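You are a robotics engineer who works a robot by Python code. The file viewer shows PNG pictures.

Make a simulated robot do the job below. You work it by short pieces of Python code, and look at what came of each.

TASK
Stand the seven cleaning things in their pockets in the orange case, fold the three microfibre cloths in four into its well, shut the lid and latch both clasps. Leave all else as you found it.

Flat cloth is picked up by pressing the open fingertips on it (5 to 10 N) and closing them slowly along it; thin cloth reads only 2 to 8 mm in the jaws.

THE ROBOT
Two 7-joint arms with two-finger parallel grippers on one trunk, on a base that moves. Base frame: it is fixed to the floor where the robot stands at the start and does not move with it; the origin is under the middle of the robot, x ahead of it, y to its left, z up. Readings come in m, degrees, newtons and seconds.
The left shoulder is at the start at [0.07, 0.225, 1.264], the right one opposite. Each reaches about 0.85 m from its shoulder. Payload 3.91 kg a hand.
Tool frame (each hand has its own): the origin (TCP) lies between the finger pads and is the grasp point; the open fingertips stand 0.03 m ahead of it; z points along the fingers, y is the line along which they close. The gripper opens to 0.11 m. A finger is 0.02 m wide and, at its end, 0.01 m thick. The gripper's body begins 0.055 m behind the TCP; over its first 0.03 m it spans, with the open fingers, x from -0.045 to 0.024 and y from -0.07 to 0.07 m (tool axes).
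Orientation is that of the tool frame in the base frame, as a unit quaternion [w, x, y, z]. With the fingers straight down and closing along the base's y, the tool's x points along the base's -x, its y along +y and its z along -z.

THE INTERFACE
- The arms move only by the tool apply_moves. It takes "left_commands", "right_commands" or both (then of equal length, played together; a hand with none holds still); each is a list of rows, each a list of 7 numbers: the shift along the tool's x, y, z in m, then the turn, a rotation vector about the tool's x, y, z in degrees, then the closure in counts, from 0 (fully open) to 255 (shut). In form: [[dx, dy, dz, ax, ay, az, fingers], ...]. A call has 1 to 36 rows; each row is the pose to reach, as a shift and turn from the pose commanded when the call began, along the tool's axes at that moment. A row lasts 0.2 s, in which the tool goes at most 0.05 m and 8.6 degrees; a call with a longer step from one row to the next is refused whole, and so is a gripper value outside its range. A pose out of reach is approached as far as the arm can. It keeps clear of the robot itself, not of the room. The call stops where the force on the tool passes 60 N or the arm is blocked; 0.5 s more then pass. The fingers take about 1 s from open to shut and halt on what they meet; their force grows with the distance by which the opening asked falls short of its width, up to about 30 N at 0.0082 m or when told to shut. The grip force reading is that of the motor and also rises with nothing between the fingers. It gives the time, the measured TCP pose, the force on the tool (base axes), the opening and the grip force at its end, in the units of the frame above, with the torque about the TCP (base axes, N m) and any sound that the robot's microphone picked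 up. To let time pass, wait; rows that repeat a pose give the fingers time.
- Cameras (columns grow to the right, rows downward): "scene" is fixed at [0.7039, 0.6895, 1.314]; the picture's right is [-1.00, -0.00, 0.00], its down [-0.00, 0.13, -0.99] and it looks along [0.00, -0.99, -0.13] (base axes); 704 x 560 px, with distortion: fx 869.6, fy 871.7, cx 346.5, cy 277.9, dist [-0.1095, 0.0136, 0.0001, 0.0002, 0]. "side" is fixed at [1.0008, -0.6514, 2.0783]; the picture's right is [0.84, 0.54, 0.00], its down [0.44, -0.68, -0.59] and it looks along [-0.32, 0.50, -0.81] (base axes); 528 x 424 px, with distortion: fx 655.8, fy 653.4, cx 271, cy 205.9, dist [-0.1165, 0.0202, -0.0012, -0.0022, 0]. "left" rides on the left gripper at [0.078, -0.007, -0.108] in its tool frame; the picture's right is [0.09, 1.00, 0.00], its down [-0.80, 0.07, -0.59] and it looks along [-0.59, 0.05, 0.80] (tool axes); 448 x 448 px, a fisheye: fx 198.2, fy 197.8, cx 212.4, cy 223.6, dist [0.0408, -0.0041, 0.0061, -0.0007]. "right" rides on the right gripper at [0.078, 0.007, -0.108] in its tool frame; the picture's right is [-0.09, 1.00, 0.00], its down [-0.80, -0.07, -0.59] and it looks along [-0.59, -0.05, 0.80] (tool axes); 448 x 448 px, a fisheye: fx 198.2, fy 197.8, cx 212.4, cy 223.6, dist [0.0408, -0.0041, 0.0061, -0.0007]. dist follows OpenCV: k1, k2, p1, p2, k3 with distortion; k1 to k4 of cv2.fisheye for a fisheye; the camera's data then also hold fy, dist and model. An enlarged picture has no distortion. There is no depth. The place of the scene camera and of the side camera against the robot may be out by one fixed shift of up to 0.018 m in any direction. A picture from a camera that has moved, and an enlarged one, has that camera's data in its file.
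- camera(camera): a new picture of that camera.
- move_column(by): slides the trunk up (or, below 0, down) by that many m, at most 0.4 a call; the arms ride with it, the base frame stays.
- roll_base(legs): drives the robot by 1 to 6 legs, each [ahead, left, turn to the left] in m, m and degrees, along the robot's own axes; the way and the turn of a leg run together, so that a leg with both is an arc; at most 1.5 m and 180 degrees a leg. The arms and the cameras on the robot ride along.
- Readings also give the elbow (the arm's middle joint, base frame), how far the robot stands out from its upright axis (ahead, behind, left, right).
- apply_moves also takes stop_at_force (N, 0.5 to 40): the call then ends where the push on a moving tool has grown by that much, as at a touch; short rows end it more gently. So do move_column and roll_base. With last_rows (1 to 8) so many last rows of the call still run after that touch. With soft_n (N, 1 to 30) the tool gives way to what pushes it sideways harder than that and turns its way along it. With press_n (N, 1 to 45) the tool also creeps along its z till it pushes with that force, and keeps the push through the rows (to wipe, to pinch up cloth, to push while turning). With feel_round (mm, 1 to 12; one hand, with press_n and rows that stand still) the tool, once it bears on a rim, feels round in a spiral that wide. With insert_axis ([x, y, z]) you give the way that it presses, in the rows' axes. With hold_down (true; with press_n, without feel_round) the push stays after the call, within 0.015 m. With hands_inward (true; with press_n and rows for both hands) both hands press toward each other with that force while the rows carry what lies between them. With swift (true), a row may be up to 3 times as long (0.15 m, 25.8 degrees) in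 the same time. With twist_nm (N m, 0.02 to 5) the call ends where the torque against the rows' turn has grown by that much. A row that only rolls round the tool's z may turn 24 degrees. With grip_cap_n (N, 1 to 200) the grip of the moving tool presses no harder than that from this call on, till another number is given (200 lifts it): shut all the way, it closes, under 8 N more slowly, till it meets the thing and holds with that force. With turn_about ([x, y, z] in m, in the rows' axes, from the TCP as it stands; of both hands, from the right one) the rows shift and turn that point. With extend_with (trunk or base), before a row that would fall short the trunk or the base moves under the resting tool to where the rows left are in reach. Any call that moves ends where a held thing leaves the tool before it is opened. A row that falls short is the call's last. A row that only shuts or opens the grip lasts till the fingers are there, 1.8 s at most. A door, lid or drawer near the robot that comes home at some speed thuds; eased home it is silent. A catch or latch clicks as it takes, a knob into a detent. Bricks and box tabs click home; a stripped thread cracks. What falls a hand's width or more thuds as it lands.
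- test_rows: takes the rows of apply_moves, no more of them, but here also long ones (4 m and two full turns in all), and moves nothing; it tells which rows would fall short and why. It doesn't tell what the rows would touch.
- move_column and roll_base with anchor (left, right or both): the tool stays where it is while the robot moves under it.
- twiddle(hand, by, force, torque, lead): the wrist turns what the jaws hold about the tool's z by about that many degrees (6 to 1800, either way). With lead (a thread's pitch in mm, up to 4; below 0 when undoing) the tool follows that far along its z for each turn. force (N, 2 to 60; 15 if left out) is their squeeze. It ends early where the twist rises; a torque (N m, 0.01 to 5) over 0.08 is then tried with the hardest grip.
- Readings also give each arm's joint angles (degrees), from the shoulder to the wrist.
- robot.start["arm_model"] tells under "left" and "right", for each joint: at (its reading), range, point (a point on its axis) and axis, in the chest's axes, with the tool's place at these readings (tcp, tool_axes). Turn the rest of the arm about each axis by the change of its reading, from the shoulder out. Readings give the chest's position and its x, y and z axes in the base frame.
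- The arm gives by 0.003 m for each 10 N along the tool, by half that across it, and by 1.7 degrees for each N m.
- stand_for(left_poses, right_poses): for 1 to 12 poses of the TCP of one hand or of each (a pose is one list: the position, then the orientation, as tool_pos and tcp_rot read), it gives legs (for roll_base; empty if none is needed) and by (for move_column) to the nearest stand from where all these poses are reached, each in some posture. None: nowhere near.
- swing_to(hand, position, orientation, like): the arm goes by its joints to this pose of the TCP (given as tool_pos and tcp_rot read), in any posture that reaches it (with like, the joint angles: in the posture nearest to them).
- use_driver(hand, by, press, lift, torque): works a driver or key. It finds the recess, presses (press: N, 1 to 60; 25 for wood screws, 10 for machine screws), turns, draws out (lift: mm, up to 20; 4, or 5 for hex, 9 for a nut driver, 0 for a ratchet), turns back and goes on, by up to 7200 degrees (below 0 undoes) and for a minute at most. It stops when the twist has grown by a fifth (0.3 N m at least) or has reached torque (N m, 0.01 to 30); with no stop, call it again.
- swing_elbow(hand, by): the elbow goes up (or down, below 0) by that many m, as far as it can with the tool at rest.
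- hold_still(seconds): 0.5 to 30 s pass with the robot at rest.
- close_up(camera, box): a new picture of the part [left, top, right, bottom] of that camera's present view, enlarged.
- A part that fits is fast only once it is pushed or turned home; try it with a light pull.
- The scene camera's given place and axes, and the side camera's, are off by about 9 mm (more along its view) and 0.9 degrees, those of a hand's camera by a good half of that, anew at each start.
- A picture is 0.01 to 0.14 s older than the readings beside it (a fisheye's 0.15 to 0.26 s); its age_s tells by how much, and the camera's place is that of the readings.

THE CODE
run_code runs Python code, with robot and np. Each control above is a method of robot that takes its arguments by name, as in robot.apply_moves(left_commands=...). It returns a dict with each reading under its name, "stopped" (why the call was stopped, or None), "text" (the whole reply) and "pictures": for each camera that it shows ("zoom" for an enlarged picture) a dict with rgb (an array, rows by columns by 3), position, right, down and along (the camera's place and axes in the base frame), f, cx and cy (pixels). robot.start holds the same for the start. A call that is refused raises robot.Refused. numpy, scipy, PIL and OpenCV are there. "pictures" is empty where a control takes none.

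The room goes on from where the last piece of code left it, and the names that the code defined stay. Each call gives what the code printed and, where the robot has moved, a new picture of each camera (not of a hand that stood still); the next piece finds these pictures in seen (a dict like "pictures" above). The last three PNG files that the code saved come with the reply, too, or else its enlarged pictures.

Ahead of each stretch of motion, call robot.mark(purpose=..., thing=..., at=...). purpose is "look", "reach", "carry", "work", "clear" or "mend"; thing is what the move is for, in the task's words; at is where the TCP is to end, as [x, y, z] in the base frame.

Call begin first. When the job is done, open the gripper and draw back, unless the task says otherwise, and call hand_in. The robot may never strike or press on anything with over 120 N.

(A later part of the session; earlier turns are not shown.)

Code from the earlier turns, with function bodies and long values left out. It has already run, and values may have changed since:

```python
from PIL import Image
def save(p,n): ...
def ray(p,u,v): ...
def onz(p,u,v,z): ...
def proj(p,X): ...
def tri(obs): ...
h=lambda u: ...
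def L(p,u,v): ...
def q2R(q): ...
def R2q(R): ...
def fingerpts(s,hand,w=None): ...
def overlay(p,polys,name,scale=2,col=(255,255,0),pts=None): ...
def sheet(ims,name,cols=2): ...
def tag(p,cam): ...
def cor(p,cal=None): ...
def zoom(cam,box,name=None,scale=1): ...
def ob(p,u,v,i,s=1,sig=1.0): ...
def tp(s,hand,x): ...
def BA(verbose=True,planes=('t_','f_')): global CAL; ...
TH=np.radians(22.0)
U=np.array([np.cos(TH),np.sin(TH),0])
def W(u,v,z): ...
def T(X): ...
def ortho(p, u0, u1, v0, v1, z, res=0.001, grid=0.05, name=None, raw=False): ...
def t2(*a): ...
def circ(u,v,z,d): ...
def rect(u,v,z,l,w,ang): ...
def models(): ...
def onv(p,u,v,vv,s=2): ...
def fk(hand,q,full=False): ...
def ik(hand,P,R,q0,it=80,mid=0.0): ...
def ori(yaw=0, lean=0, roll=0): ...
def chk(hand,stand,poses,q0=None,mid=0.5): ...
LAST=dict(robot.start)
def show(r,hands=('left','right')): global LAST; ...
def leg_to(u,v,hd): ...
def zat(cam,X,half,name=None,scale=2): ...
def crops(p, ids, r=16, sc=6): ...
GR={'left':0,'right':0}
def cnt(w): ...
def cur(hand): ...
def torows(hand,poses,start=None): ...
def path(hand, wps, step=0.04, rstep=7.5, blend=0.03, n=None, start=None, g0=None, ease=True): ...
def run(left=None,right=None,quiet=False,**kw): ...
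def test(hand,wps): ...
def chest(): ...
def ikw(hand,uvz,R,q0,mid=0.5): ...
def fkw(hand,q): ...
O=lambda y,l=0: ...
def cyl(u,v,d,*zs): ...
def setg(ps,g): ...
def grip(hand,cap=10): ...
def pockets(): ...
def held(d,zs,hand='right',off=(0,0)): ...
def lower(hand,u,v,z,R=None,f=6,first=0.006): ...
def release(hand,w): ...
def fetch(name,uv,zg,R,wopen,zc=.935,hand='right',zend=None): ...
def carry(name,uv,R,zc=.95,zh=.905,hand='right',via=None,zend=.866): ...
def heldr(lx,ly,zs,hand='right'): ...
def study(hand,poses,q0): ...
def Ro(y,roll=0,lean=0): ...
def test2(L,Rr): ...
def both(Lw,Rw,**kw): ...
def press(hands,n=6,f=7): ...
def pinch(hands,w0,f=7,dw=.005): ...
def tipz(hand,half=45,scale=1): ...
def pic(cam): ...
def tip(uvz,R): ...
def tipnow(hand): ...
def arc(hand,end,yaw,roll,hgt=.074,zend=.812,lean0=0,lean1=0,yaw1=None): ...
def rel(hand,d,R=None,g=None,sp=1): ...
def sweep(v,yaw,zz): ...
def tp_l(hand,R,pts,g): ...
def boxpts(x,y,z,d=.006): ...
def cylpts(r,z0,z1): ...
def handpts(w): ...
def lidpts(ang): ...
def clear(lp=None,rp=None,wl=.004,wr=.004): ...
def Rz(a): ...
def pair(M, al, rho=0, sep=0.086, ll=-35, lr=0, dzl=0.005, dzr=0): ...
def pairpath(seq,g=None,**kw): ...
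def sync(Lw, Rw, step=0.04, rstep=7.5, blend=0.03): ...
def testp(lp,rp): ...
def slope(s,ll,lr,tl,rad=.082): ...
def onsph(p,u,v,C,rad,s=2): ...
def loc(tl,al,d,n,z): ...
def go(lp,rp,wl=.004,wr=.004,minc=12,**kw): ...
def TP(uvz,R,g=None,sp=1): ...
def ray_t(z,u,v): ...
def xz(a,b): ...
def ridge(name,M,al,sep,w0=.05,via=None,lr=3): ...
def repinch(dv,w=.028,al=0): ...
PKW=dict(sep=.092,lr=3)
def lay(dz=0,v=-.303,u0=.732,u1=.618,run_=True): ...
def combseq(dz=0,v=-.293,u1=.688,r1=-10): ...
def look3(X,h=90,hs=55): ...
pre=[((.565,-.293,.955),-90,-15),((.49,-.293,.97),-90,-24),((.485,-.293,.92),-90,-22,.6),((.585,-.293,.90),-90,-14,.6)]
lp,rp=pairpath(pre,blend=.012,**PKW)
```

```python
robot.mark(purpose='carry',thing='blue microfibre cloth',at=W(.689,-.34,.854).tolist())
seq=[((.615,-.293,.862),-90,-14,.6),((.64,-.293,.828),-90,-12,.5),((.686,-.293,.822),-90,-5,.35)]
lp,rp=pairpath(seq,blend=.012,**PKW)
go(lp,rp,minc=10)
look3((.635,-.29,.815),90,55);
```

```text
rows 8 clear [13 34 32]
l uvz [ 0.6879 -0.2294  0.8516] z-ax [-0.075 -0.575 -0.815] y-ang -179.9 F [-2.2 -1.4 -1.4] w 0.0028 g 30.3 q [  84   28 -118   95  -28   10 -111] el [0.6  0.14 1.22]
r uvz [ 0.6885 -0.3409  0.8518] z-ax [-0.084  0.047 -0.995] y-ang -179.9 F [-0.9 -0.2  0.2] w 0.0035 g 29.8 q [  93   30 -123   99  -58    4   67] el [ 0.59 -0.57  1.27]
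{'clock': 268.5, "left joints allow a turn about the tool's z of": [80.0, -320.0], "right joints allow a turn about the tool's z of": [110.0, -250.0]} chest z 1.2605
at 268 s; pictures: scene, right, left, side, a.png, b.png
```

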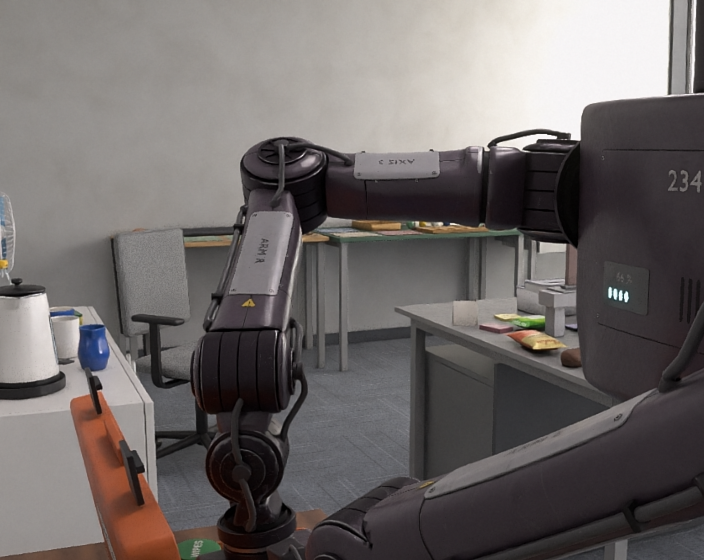

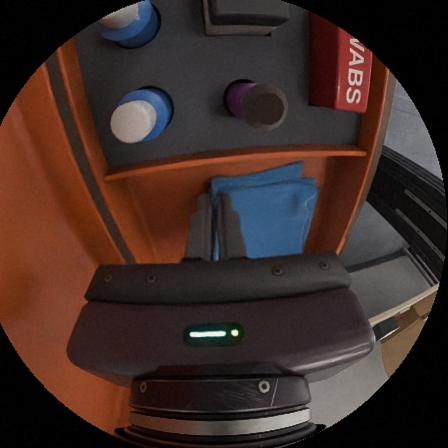

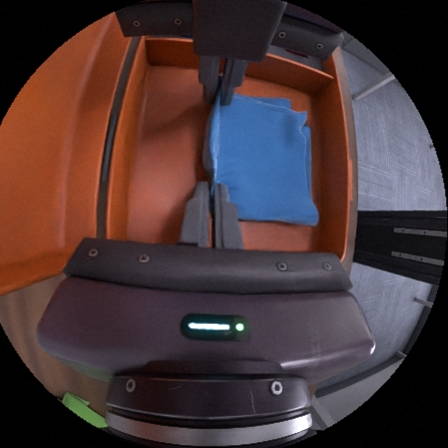

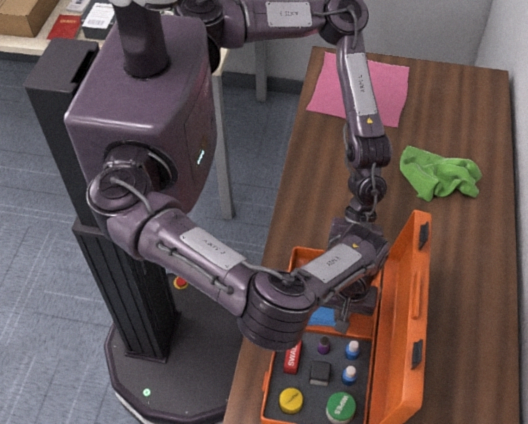

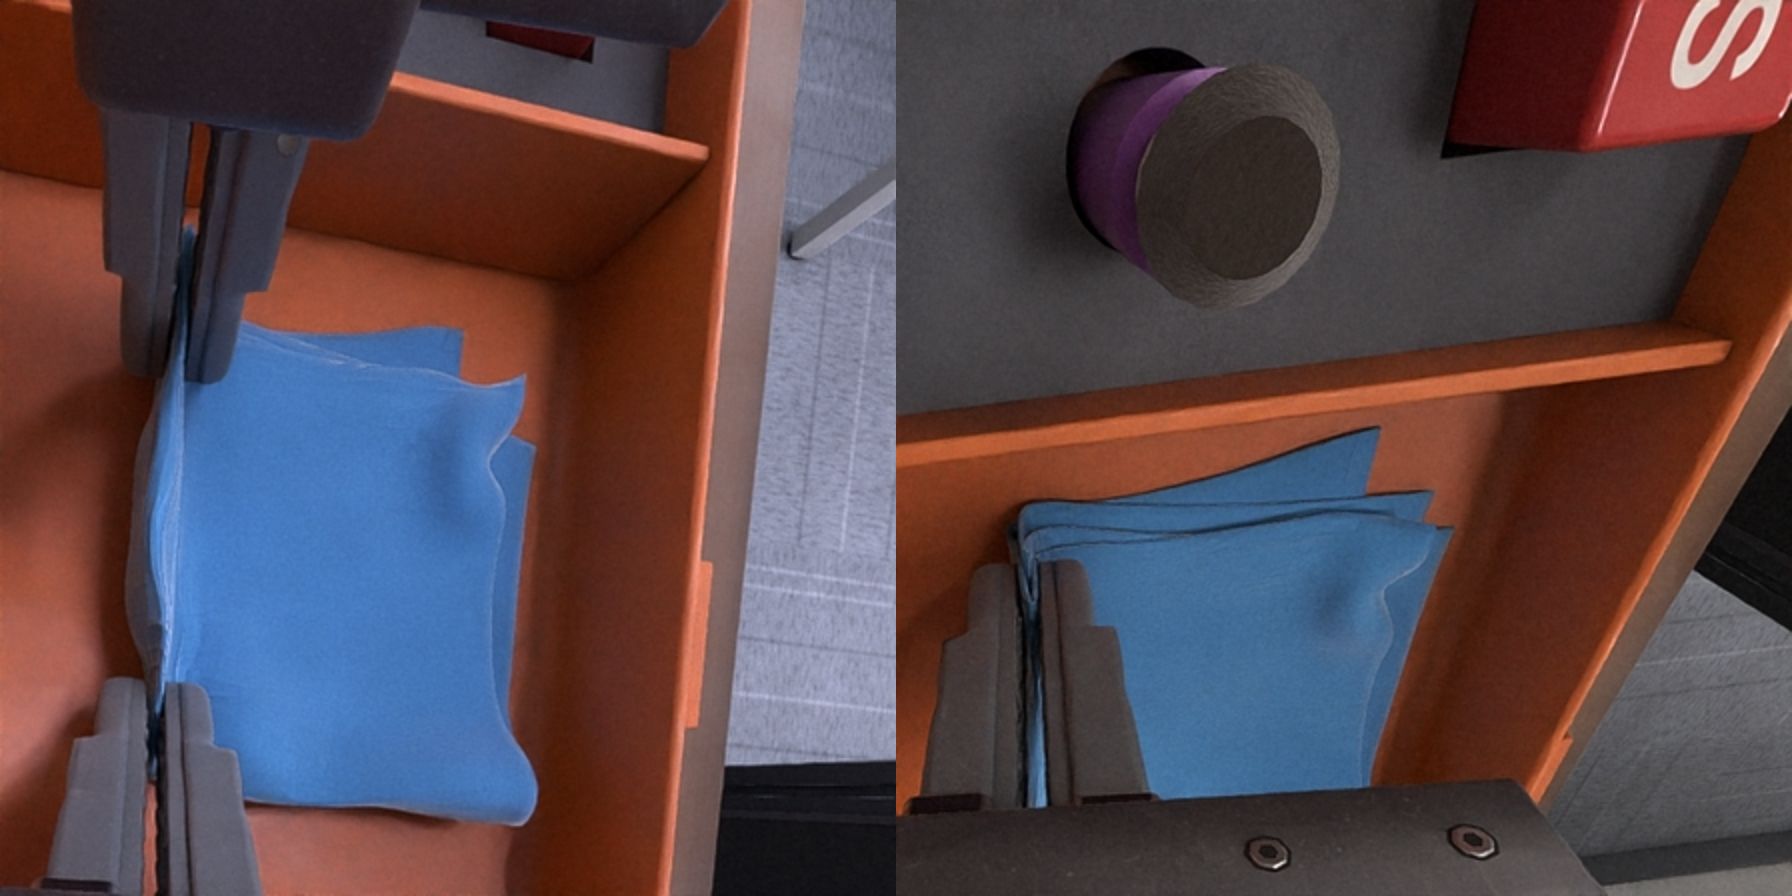

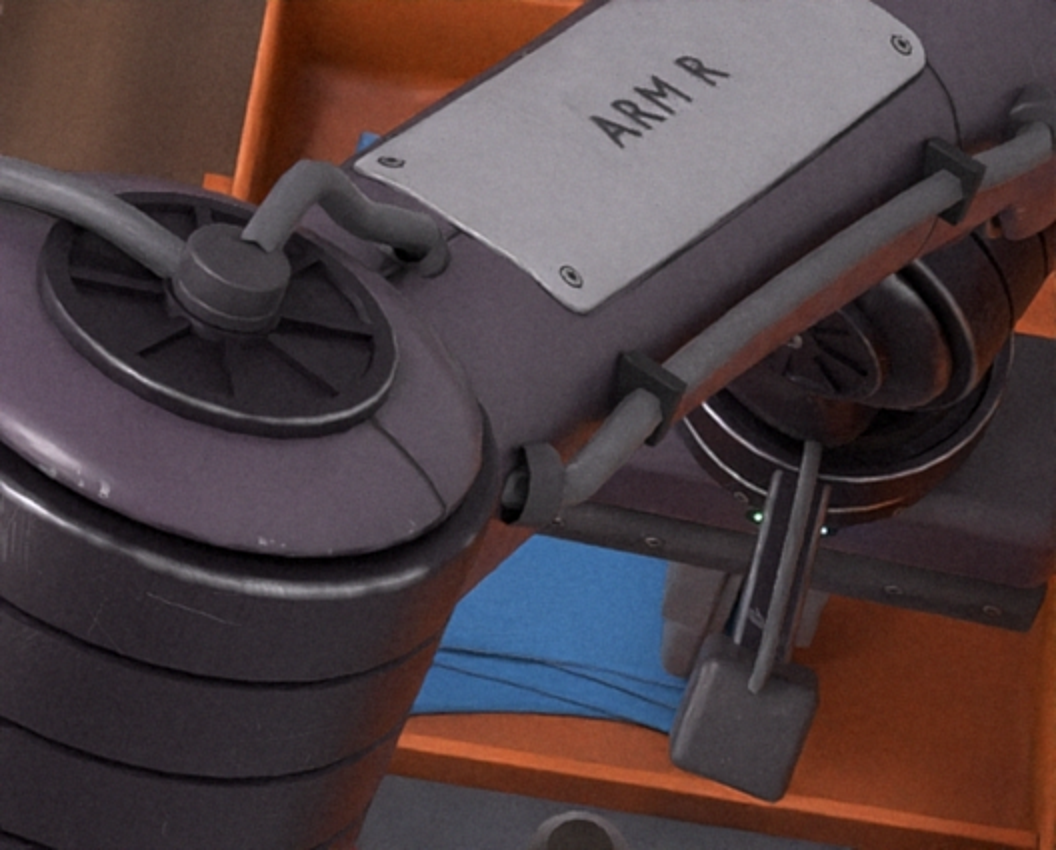

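```python
p=zat('side',W(.65,.39,.8),75,'b.png',2)
ortho(p,.46,.86,.2,.58,.801,res=.0005,name='a.png');
```

```text
at 268 s; pictures: b.png, a.png
```

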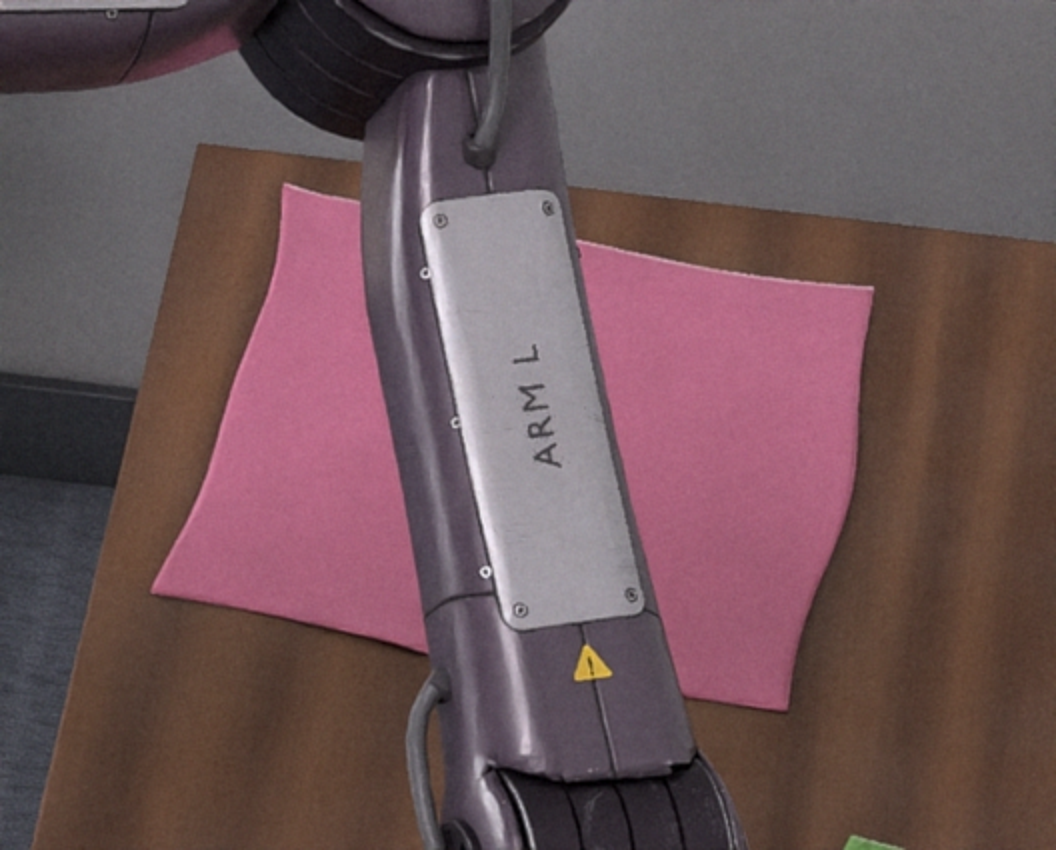

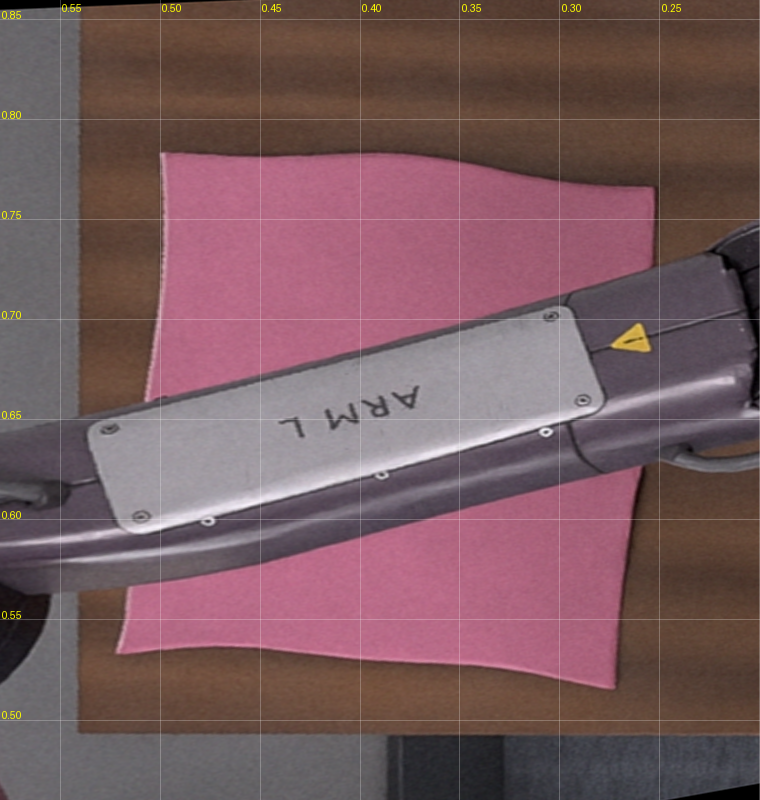

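```python
pc_=cor(p)
print('wall foot',T(onz(pc_,10/2,475/2,0)),T(onz(pc_,100/2,483/2,0)))
print(robot.start['arm_model']['left'])
```

```text
wall foot [0.3068 1.1458 0.    ] [0.3661 1.1487 0.    ]
{'at': [148.53, -1.83, -145.81, 63.76, -84.06, 74.13, 126.89], 'range': [[-66.0, 170.0], [-23.0, 147.0], [-147.0, 147.0], [2.0, 144.0], [-84.0, 84.0], [-115.0, 115.0], [-172.0, 172.0]], 'point': [[0.065, 0.1563, 0.0003], [0.065, 0.2263, 0.0002], [0.1116, 0.2235, 0.0771], [0.2344, 0.2057, 0.2477], [0.4813, 0.0625, 0.2613], [0.5248, 0.1202, 0.241], [0.5252, 0.12, 0.186]], 'axis': [[0.0, -1.0, 0.001], [-0.855, 0.0005, 0.5186], [-0.5183, 0.0311, -0.8546], [0.4943, 0.8264, -0.2697], [-0.1563, -0.2207, -0.9627], [-0.7995, 0.6007, -0.0079], [-0.0082, 0.0022, 1.0]], 'slides': [False, False, False, False, False, False, False], 'tcp': [0.5263, 0.1197, 0.051], 'tool_axes': [[-1.0, 0.0004, -0.0082], [0.0005, 1.0, -0.0022], [0.0082, -0.0022, -1.0]]}
at 268 s; pictures: none, as the robot has not moved
```

```python
def chestS(S,cz=1.262):
    return W(S[0]+.004,S[1]-.002,cz),Rz(np.degrees(TH)+S[2])
def ikS(hand,uvz,R,S,q0=None,cz=1.262):
    pc,Rc=chestS(S,cz);q0=LAST[hand+'_joint angles'] if q0 is None else q0
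    q,e=ik(hand,Rc.T@(W(*uvz)-pc),Rc.T@R,q0,mid=.5)
    pts=T(fk(hand,q,True)[2]@Rc.T+pc)
    return q,e,pts
def tryS(S,L,Rr,cz=1.262):
    for hd,ps in(('left',L),('right',Rr)):
        q=None
        for a in ps:
            q,e,pts=ikS(hd,a[0],a[1],S,q,cz);print(' ',hd[0],np.round(a[0],3),q.round().astype(int),'e',round(e*1000,1),'el',pts[3].round(2))
print(Rz(22)@[1,0,0],U)
for S in[(.22,.08,12),(.2,.08,15),(.18,.08,15),(.16,.07,15),(.18,.08,20),(.2,.08,0)]:
  for lr in (0,15):
    a,b=pair((.647,.388,.803),-94.3,0,sep=.214,ll=0,lr=lr,dzl=0);print(S,lr);tryS(S,[a],[b])
ortho(pic('side'),-.2,.6,-.1,.7,.75,res=.001,name='a.png');
```

```text
[0.9272 0.3746 0.    ] [0.9272 0.3746 0.    ]
(0.22, 0.08, 12) 0
  l [0.655 0.495 0.833] [  88   45 -120   79  -58    5 -161] e 0.0 el [0.42 0.56 1.24]
  r [0.639 0.281 0.833] [  75  -13 -104   54  -73   -6   84] e 0.0 el [0.59 0.01 1.18]
(0.22, 0.08, 12) 15
  l [0.655 0.495 0.833] [  88   45 -120   79  -58    5 -161] e 0.0 el [0.42 0.56 1.24]
  r [0.638 0.274 0.832] [ 67   5 -94  74 -62 -17  79] e 0.0 el [ 0.61 -0.07  1.15]
(0.2, 0.08, 15) 0
  l [0.655 0.495 0.833] [  89   35 -125   71  -56   10 -161] e 0.0 el [0.41 0.53 1.25]
  r [0.639 0.281 0.833] [  76   -9 -104   54  -72   -4   84] e 0.0 el [0.58 0.02 1.19]
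(0.2, 0.08, 15) 15
  l [0.655 0.495 0.833] [  89   35 -125   71  -56   10 -161] e 0.0 el [0.41 0.53 1.25]
  r [0.638 0.274 0.832] [ 68   8 -94  73 -62 -16  78] e 0.0 el [ 0.6  -0.07  1.15]
(0.18, 0.08, 15) 0
  l [0.655 0.495 0.833] [  89   31 -127   65  -55   14 -161] e 0.0 el [0.41 0.52 1.25]
  r [0.639 0.281 0.833] [  75  -10 -103   48  -72   -4   79] e 0.0 el [0.56 0.02 1.18]
(0.18, 0.08, 15) 15
  l [0.655 0.495 0.833] [  89   31 -127   65  -55   14 -161] e 0.0 el [0.41 0.52 1.25]
  r [0.638 0.274 0.832] [ 69   8 -93  69 -61 -14  75] e 0.0 el [ 0.58 -0.07  1.15]
(0.16, 0.07, 15) 0
  l [0.655 0.495 0.833] [  89   26 -130   57  -54   20 -162] e 0.0 el [0.4  0.49 1.24]
  r [0.639 0.281 0.833] [  74  -16 -102   36  -73   -3   72] e 0.0 el [0.52 0.03 1.18]
(0.16, 0.07, 15) 15
  l [0.655 0.495 0.833] [  89   26 -130   57  -54   20 -162] e 0.0 el [0.4  0.49 1.24]
  r [0.638 0.274 0.832] [ 69   4 -93  62 -61 -12  72] e 0.0 el [ 0.56 -0.06  1.16]
(0.18, 0.08, 20) 0
  l [0.655 0.495 0.833] [  89   21 -130   58  -54   19 -160] e 0.0 el [0.4  0.5  1.25]
  r [0.639 0.281 0.833] [  77   -2 -105   58  -71   -3   85] e 0.0 el [0.58 0.02 1.19]
(0.18, 0.08, 20) 15
  l [0.655 0.495 0.833] [  89   21 -130   58  -54   19 -160] e 0.0 el [0.4  0.5  1.25]
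  r [0.638 0.274 0.832] [ 68  15 -93  75 -61 -15  79] e 0.0 el [ 0.6  -0.07  1.15]
(0.2, 0.08, 0) 0
  l [0.655 0.495 0.833] [  83   64 -112   84  -61    0 -164] e 0.0 el [0.42 0.57 1.24]
  r [0.639 0.281 0.833] [ 53 -23 -63  38 -74 -51  46] e 20.2 el [ 0.49 -0.01  1.11]
(0.2, 0.08, 0) 15
  l [0.655 0.495 0.833] [  83   64 -112   84  -61    0 -164] e 0.0 el [0.42 0.57 1.24]
  r [0.638 0.274 0.832] [ 65 -14 -91  52 -64 -15  64] e 0.0 el [ 0.53 -0.06  1.14]
at 268 s; pictures: a.png
```

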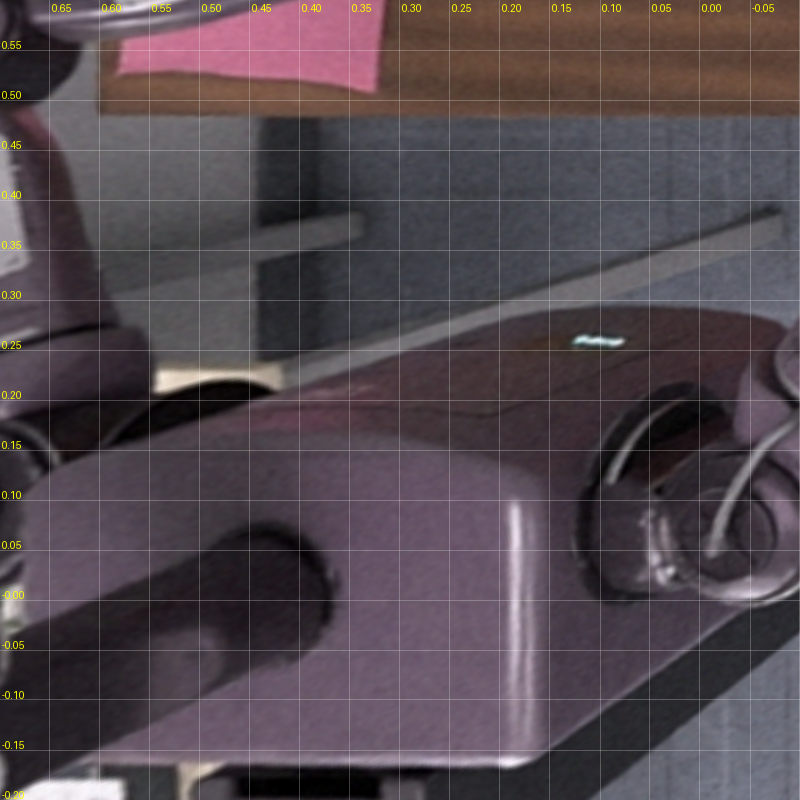

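```python
robot.mark(purpose='clear',thing='blue microfibre cloth',at=W(.66,-.14,.95).tolist())
g=cnt(.026)
r=robot.apply_moves(left_commands=[[0,0,0,0,0,0,g]],right_commands=[[0,0,0,0,0,0,g]]);GR['left']=GR['right']=g;show(r,[])
a1,b1=pair((.692,-.293,.852),-90,3,**PKW);a2,b2=pair((.68,-.283,.90),-90,3,**PKW);g2=cnt(.038)
Lw=[(a1[0],a1[1],g,.5),(a2[0]+[0,.02,0],a2[1],g),((.72,.05,.95),ori(72,0),g2)]
Rw=[(b1[0],b1[1],g,.5),(b2[0],b2[1],g),((.66,-.14,.95),ori(72,6),g2)]
lp,rp=sync(Lw,Rw,blend=.02)
go(lp,rp,.026,.026,minc=11)
p=zat('side',W(.66,-.29,.82),55,'a.png',2)
```

```text
{'clock': 269.8, "left joints allow a turn about the tool's z of": [80.0, -320.0], "right joints allow a turn about the tool's z of": [110.0, -250.0]} chest z 1.2604
rows 11 clear [16 35 32]
l uvz [0.7188 0.0518 0.9498] z-ax [ 0.002  0.001 -1.   ] y-ang 161.9 F [-1.9 -0.1 -3.3] w 0.0368 g 0.1 q [ 112   49 -129  106  -65    8 -143] el [0.53 0.23 1.33]
r uvz [ 0.6607 -0.1385  0.9494] z-ax [ 0.034  0.093 -0.995] y-ang 161.8 F [ 0.5 -0.5 -0.5] w 0.0366 g 0.1 q [  97    5 -106   97  -68    2  110] el [ 0.62 -0.44  1.29]
{'clock': 272.9, "left joints allow a turn about the tool's z of": [30.0, -320.0], "right joints allow a turn about the tool's z of": [70.0, -240.0]} chest z 1.2629
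at 273 s; pictures: scene, right, left, side, a.png
```

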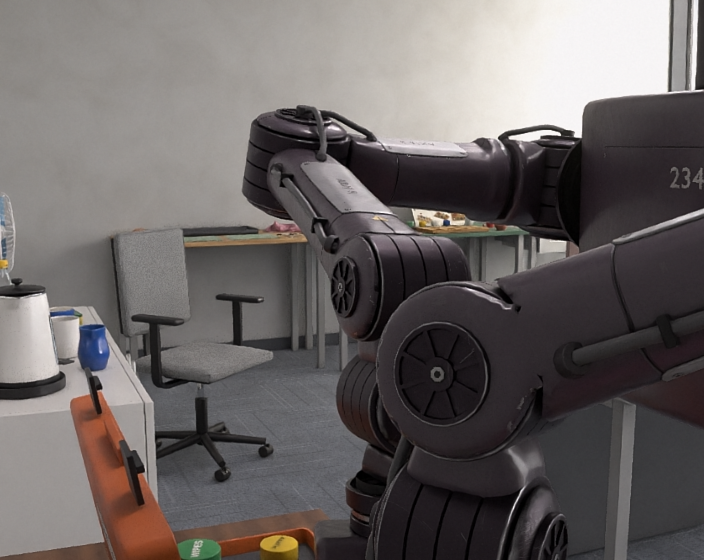

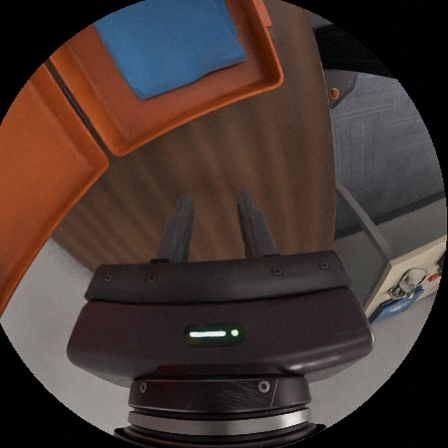

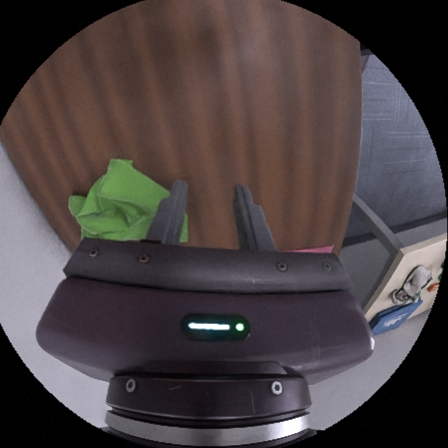

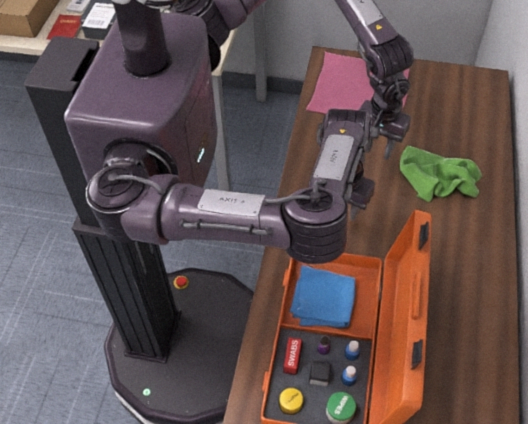

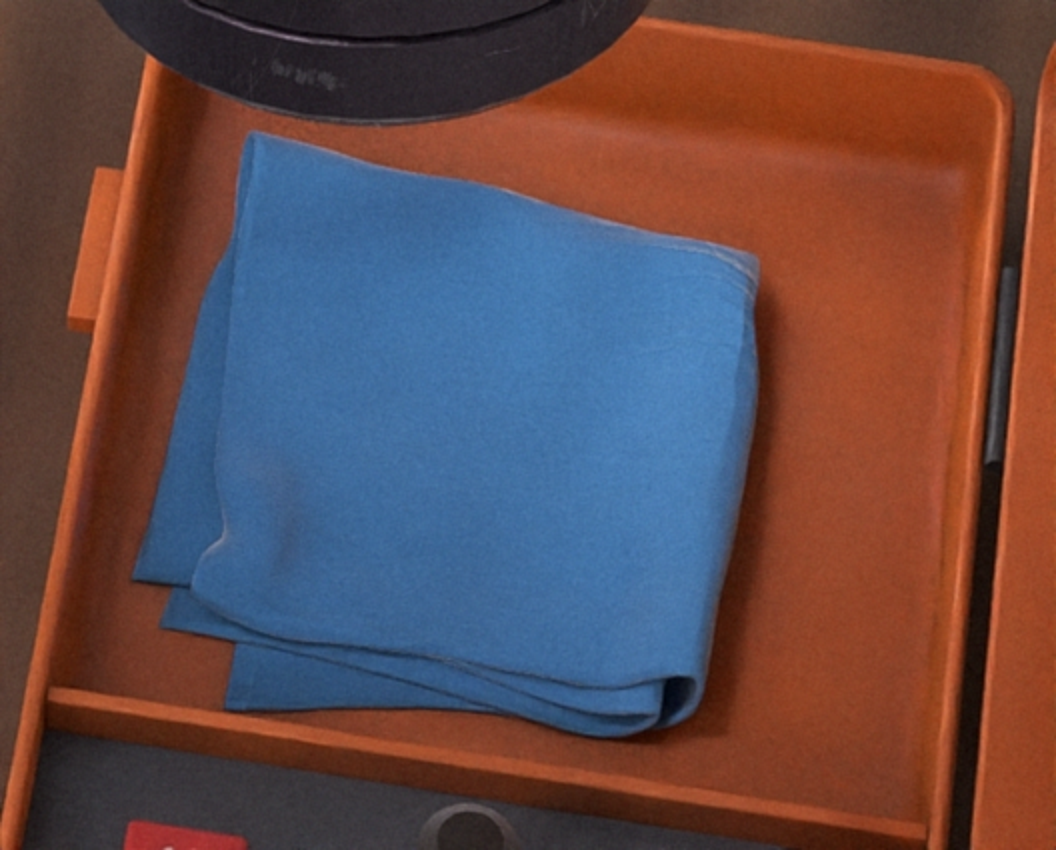

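```python
GP=[zat('left',W(.88,.115,.81),75),zat('side',W(.88,.115,.81),50)]
robot.mark(purpose='reach',thing='pink microfibre cloth',at=W(.639,.281,.833).tolist())
leg=leg_to(.17,.08,15);print(leg)
r=robot.roll_base(legs=[leg]);show(r)
x,y,hd=LAST['robot x, y, heading'];print(T([x,y,0]),hd-22)
p=zat('side',W(.65,.39,.8),75)
ortho(p,.46,.86,.2,.58,.801,res=.0005,name='a.png');
sheet([Image.fromarray(GP[0]['rgb']).resize((896,896)),Image.fromarray(GP[1]['rgb']).resize((1056,848))],'b.png')
```

```text
[-0.04951807126532759, 0.291465073824511, 15.600000000000003]
l uvz [0.5471 0.4422 0.9501] z-ax [ 0.003  0.002 -1.   ] y-ang 177.6 F [-1.4 -1.  -1.6] w 0.0368 g 0.1 q [ 112   49 -129  106  -65    8 -143] el [0.31 0.57 1.33]
r uvz [0.542  0.2439 0.9492] z-ax [ 0.007  0.1   -0.995] y-ang 177.5 F [ 0.6 -0.4 -0.3] w 0.0366 g 0.1 q [  97    5 -106   97  -68    2  110] el [ 0.59 -0.06  1.29]
{'clock': 275.7} chest z 1.2629
[0.1672 0.071  0.    ] 15.200000000000003
at 276 s; pictures: scene, right, left, side, a.png
```

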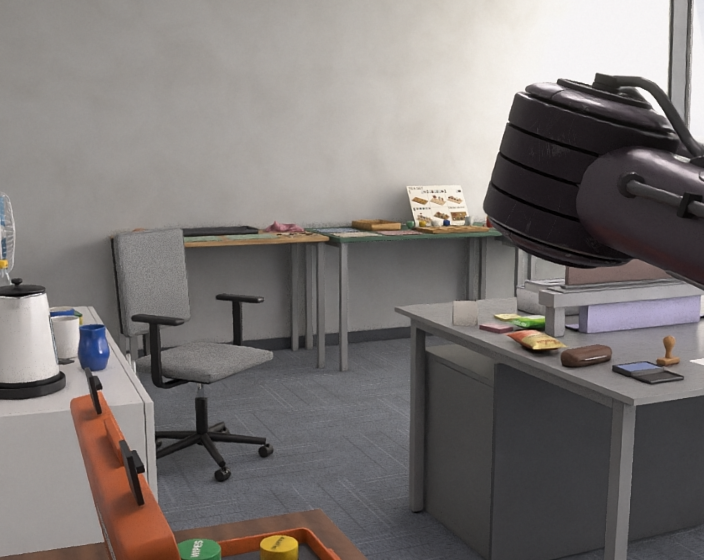

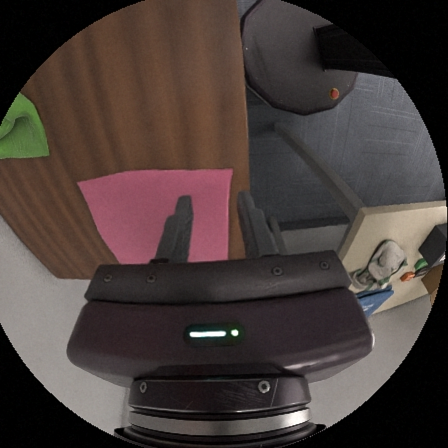

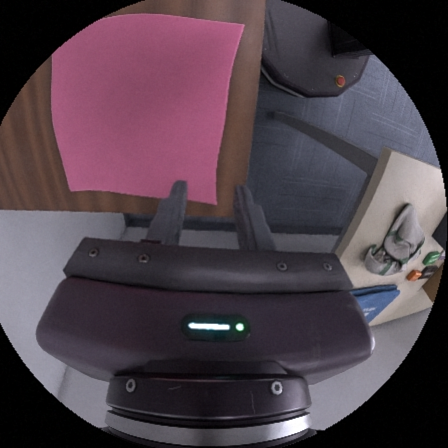

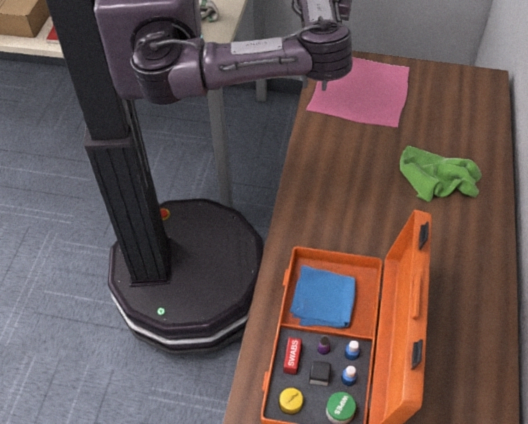

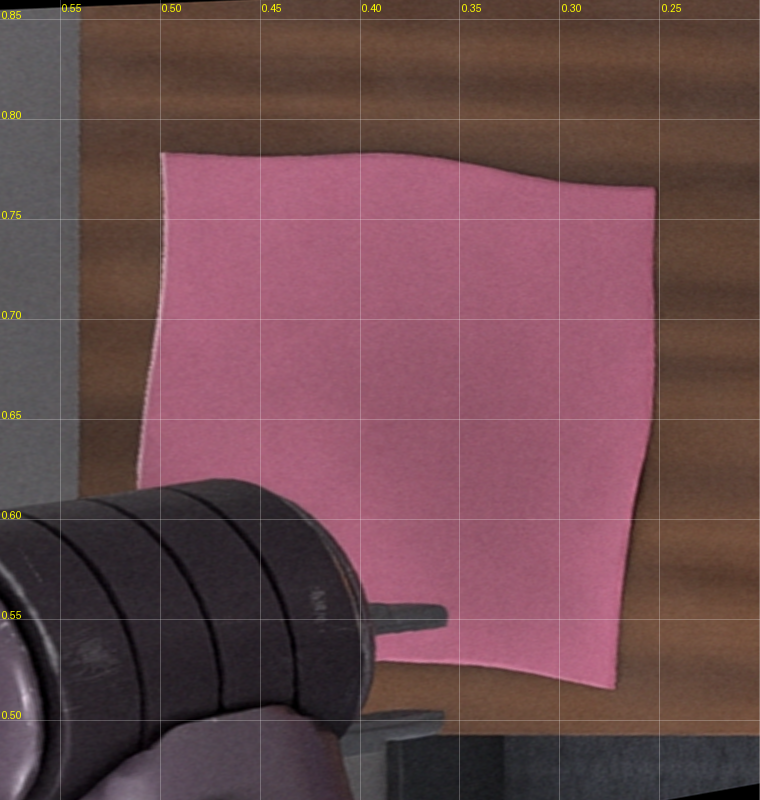

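```python
a=ortho(pic('left'),.46,.86,.2,.58,.801,res=.0005);b=ortho(pic('right'),.46,.86,.2,.58,.801,res=.0005)
sheet([a,b],'a.png')
```

```text
at 276 s; pictures: a.png
```

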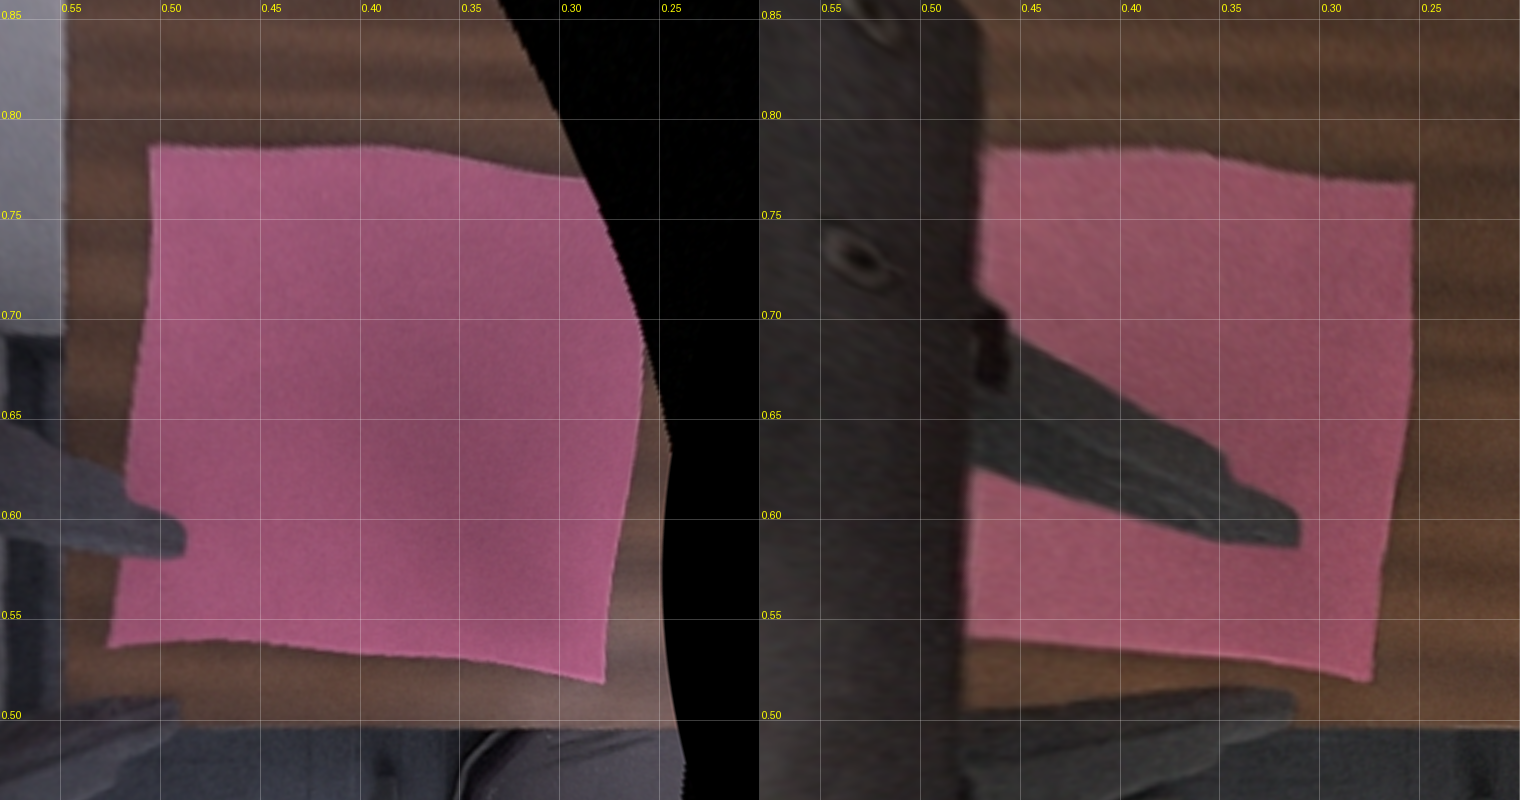

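```python
S=(.1672,.071,15.2)
PK1=dict(sep=.2216,ll=0,lr=4,dzl=0)
seq=[((.65,.3865,.803),-94.1,0),((.63,.37,.93),-93,0),((.42,.18,.95),-90,-25),((.42,.18,.85),-90,-25),((.55,.18,.82),-90,-25),((.71,.18,.812),-90,-15)]
ps=[pair(*s,**PK1) for s in seq]
tryS(S,[p[0] for p in ps],[p[1] for p in ps])
test2([p[0] for p in ps],[p[1] for p in ps])
print('second')
ps=[pair((.665,.18,.803),0,0,sep=.09,lr=3)]
tryS(S,[p[0] for p in ps],[p[1] for p in ps])
```

```text
l [0.658 0.497 0.833] [  89   27 -130   58  -54   19 -161] e 0.0 el [0.41 0.49 1.25]
  l [0.636 0.481 0.96 ] [ 106   36 -126   78  -67   18 -157] e 0.0 el [0.37 0.53 1.32]
  l [0.433 0.291 0.977] [ 113   28 -125  118  -70   31 -114] e 0.0 el [0.39 0.5  1.36]
  l [0.433 0.291 0.877] [  94   27 -124  107  -70   17 -119] e 0.0 el [0.41 0.49 1.27]
  l [0.563 0.291 0.847] [  91    7 -130   70  -70   33 -135] e 0.0 el [0.46 0.4  1.25]
  l [0.718 0.291 0.841] [  78  -16 -147   17  -69   54 -151] e 23.2 el [0.47 0.28 1.19]
  r [0.642 0.274 0.833] [  74   -7 -100   50  -70   -5   76] e 0.0 el [ 0.55 -0.    1.18]
  r [0.624 0.257 0.96 ] [  99    0 -110   76  -68   13   96] e 0.0 el [ 0.57 -0.03  1.3 ]
  r [0.433 0.067 0.977] [  97   38 -107  129  -66   20  107] e 0.0 el [ 0.57 -0.23  1.29]
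  r [0.433 0.067 0.877] [  79   36 -108  118  -66    5   96] e 0.0 el [ 0.57 -0.22  1.21]
  r [0.563 0.067 0.847] [  81   31 -111   91  -67   18   76] e 0.0 el [ 0.58 -0.19  1.22]
  r [0.718 0.067 0.841] [  82   18 -113   56  -70   22   55] e 0.0 el [ 0.59 -0.13  1.22]
left hand would fall short: row 6 (row 6: joint 3 at its end (1 is at the shoulder); short by 0.036 m and 2.0 degrees; another posture of the arm reaches the last pose; with extend_with the robot looks for a place from which the rows are in reach)
second
  l [0.603 0.18  0.833] [ 53  28 -91 102 -38 -60 -65] e 0.0 el [0.35 0.48 1.1 ]
  r [0.712 0.18  0.833] [  79    1 -109   47  -70    7  -27] e 0.0 el [ 0.57 -0.04  1.2 ]
at 276 s; pictures: scene, side
```

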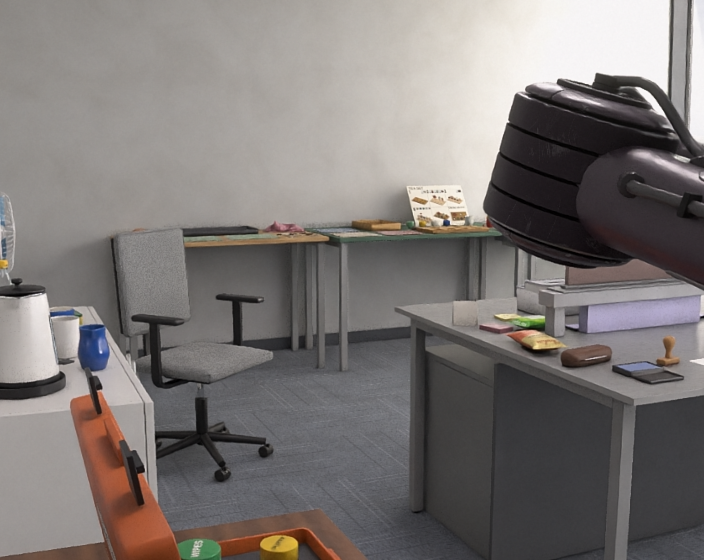

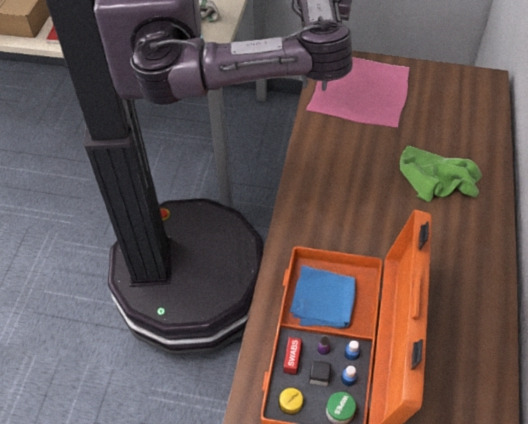

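```python
a,b=pair((.65,.3865,.803),-94.1,0,**PK1);w0=.038;g=cnt(w0)
robot.mark(purpose='reach',thing='pink microfibre cloth',at=W(*b[0]).tolist())
Lw=[(a[0]+[-.008,-.004,.035],a[1],g),(a[0]+[0,0,.002],a[1],None,.4)]
Rw=[(b[0]+[-.008,-.004,.035],b[1],g),(b[0]+[0,0,.002],b[1],None,.4)]
lp,rp=sync(Lw,Rw);go(lp,rp,w0,w0)
press(['left','right'],4,7)
robot.mark(purpose='work',thing='pink microfibre cloth',at=LAST['right_tool_pos'])
pinch(['left','right'],w0,7,.009)
print(tipnow('left'),tipnow('right'))
sheet([tipz('left',45),tipz('right',45)],'a.png')
zat('side',W(.65,.39,.8),75,'b.png');
```

```text
rows 7 clear [563 358  53]
l uvz [0.6584 0.4969 0.835 ] z-ax [ 0.003 -0.001 -1.   ] y-ang 175.8 F [-1.2  0.3 -0.5] w 0.0368 g 0.0 q [  92   28 -132   63  -52   18 -159] el [0.41 0.5  1.26]
r uvz [0.6422 0.2737 0.8349] z-ax [ 0.003  0.07  -0.998] y-ang 175.8 F [ 0.4 -1.2 -0.5] w 0.0366 g 0.0 q [  85   -7 -119   60  -59    9   90] el [0.57 0.   1.23]
{'clock': 278.1, "left joints allow a turn about the tool's z of": [20.0, -360.0], "right joints allow a turn about the tool's z of": [130.0, -280.0]} chest z 1.2624
l uvz [0.6583 0.4964 0.8316] z-ax [ 0.003 -0.001 -1.   ] y-ang 176.0 F [-2.8 -2.5  6. ] w 0.0368 g 0.2 q [  91   28 -132   61  -52   19 -159] el [0.41 0.5  1.25]
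r uvz [0.6422 0.2732 0.8319] z-ax [ 0.005  0.071 -0.997] y-ang 175.8 F [-0.7 -2.7  9.8] w 0.0366 g 0.1 q [  84   -8 -119   58  -58    9   90] el [0.56 0.   1.22]
{'clock': 279.0, "left joints allow a turn about the tool's z of": [20.0, -360.0], "right joints allow a turn about the tool's z of": [140.0, -280.0]} chest z 1.2628
l uvz [0.6593 0.4966 0.8316] z-ax [ 0.001  0.003 -1.   ] y-ang 176.0 F [-1.5 -1.1  6.4] w 0.0025 g 11.4 q [  91   27 -132   61  -52   19 -159] el [0.41 0.5  1.25]
r uvz [0.6417 0.274  0.8319] z-ax [ 0.006  0.065 -0.998] y-ang 176.1 F [ 1.  -0.8  6.4] w 0.0028 g 8.6 q [  84   -8 -119   58  -59    9   89] el [0.56 0.01 1.22]
{'clock': 286.4, "left joints allow a turn about the tool's z of": [20.0, -360.0], "right joints allow a turn about the tool's z of": [140.0, -280.0]} chest z 1.2625
[0.6593 0.4967 0.8016] [0.6418 0.2759 0.802 ]
at 286 s; pictures: scene, right, left, side, a.png, b.png
```

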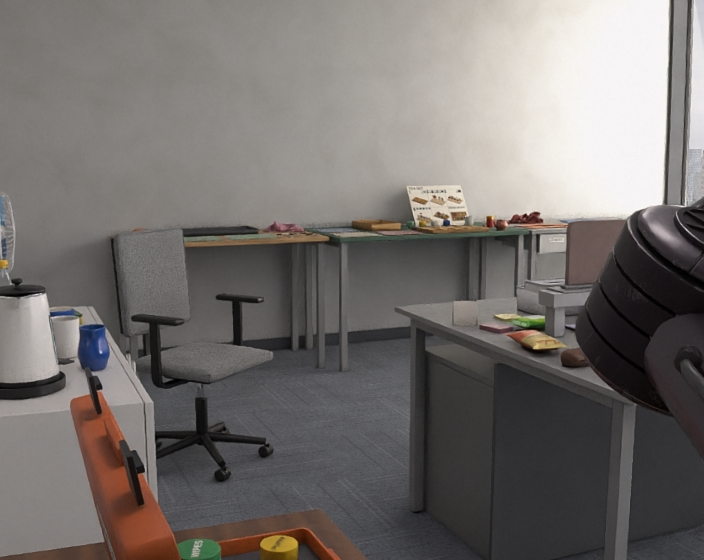

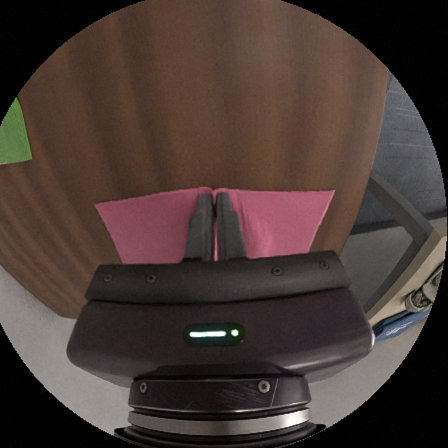

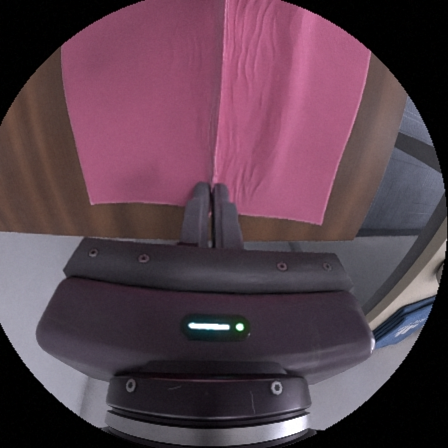

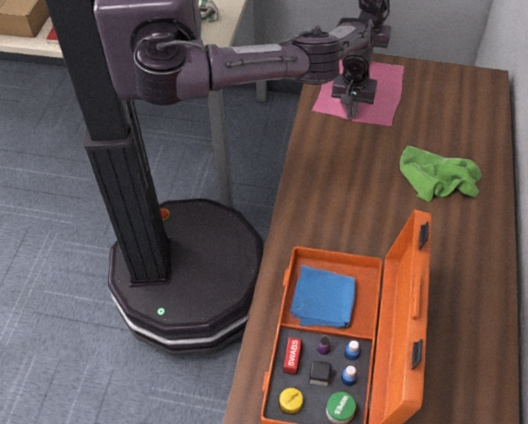

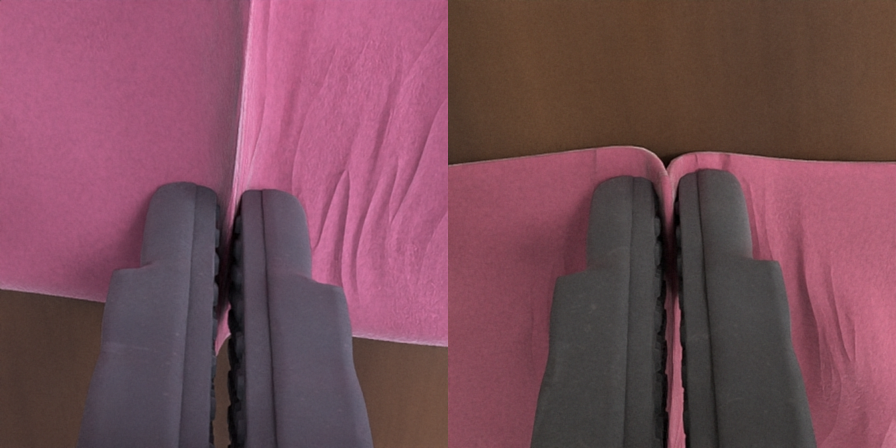

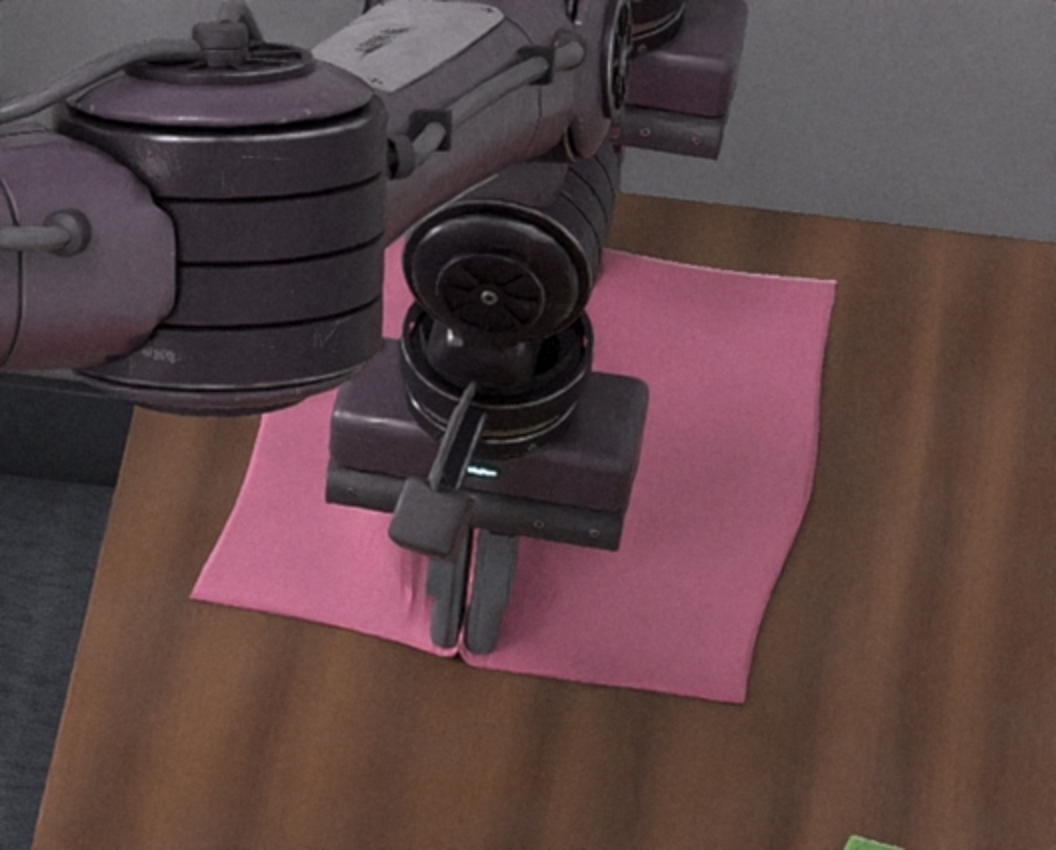

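```python
robot.mark(purpose='work',thing='pink microfibre cloth',at=W(.59,.22,.975).tolist())
seq=[((.648,.384,.86),-94,0,.6),((.635,.37,.92),-93,0,.7),((.59,.33,.945),-92,-5,.8)]
lp,rp=pairpath(seq,blend=.02,**PK1);go(lp,rp)
sheet([tipz('left',110),tipz('right',110)],'a.png')
zat('side',W(.59,.33,.88),75,'b.png');
```

```text
rows 8 clear [553 347  69]
l uvz [0.595  0.4412 0.971 ] z-ax [-0.083  0.003 -0.997] y-ang 177.9 F [-1.1 -2.2 -2.3] w 0.0025 g 10.9 q [ 111   38 -126   92  -71   18 -147] el [0.36 0.53 1.34]
r uvz [0.589  0.2159 0.9719] z-ax [-0.085  0.081 -0.993] y-ang 177.7 F [ 0.4  1.7 -1.1] w 0.0028 g 8.1 q [  99   11 -105   92  -71   12  100] el [ 0.59 -0.09  1.3 ]
{'clock': 288.5, "left joints allow a turn about the tool's z of": [30.0, -320.0], "right joints allow a turn about the tool's z of": [70.0, -300.0]} chest z 1.2609
at 290 s; pictures: scene, right, left, side, a.png, b.png
```

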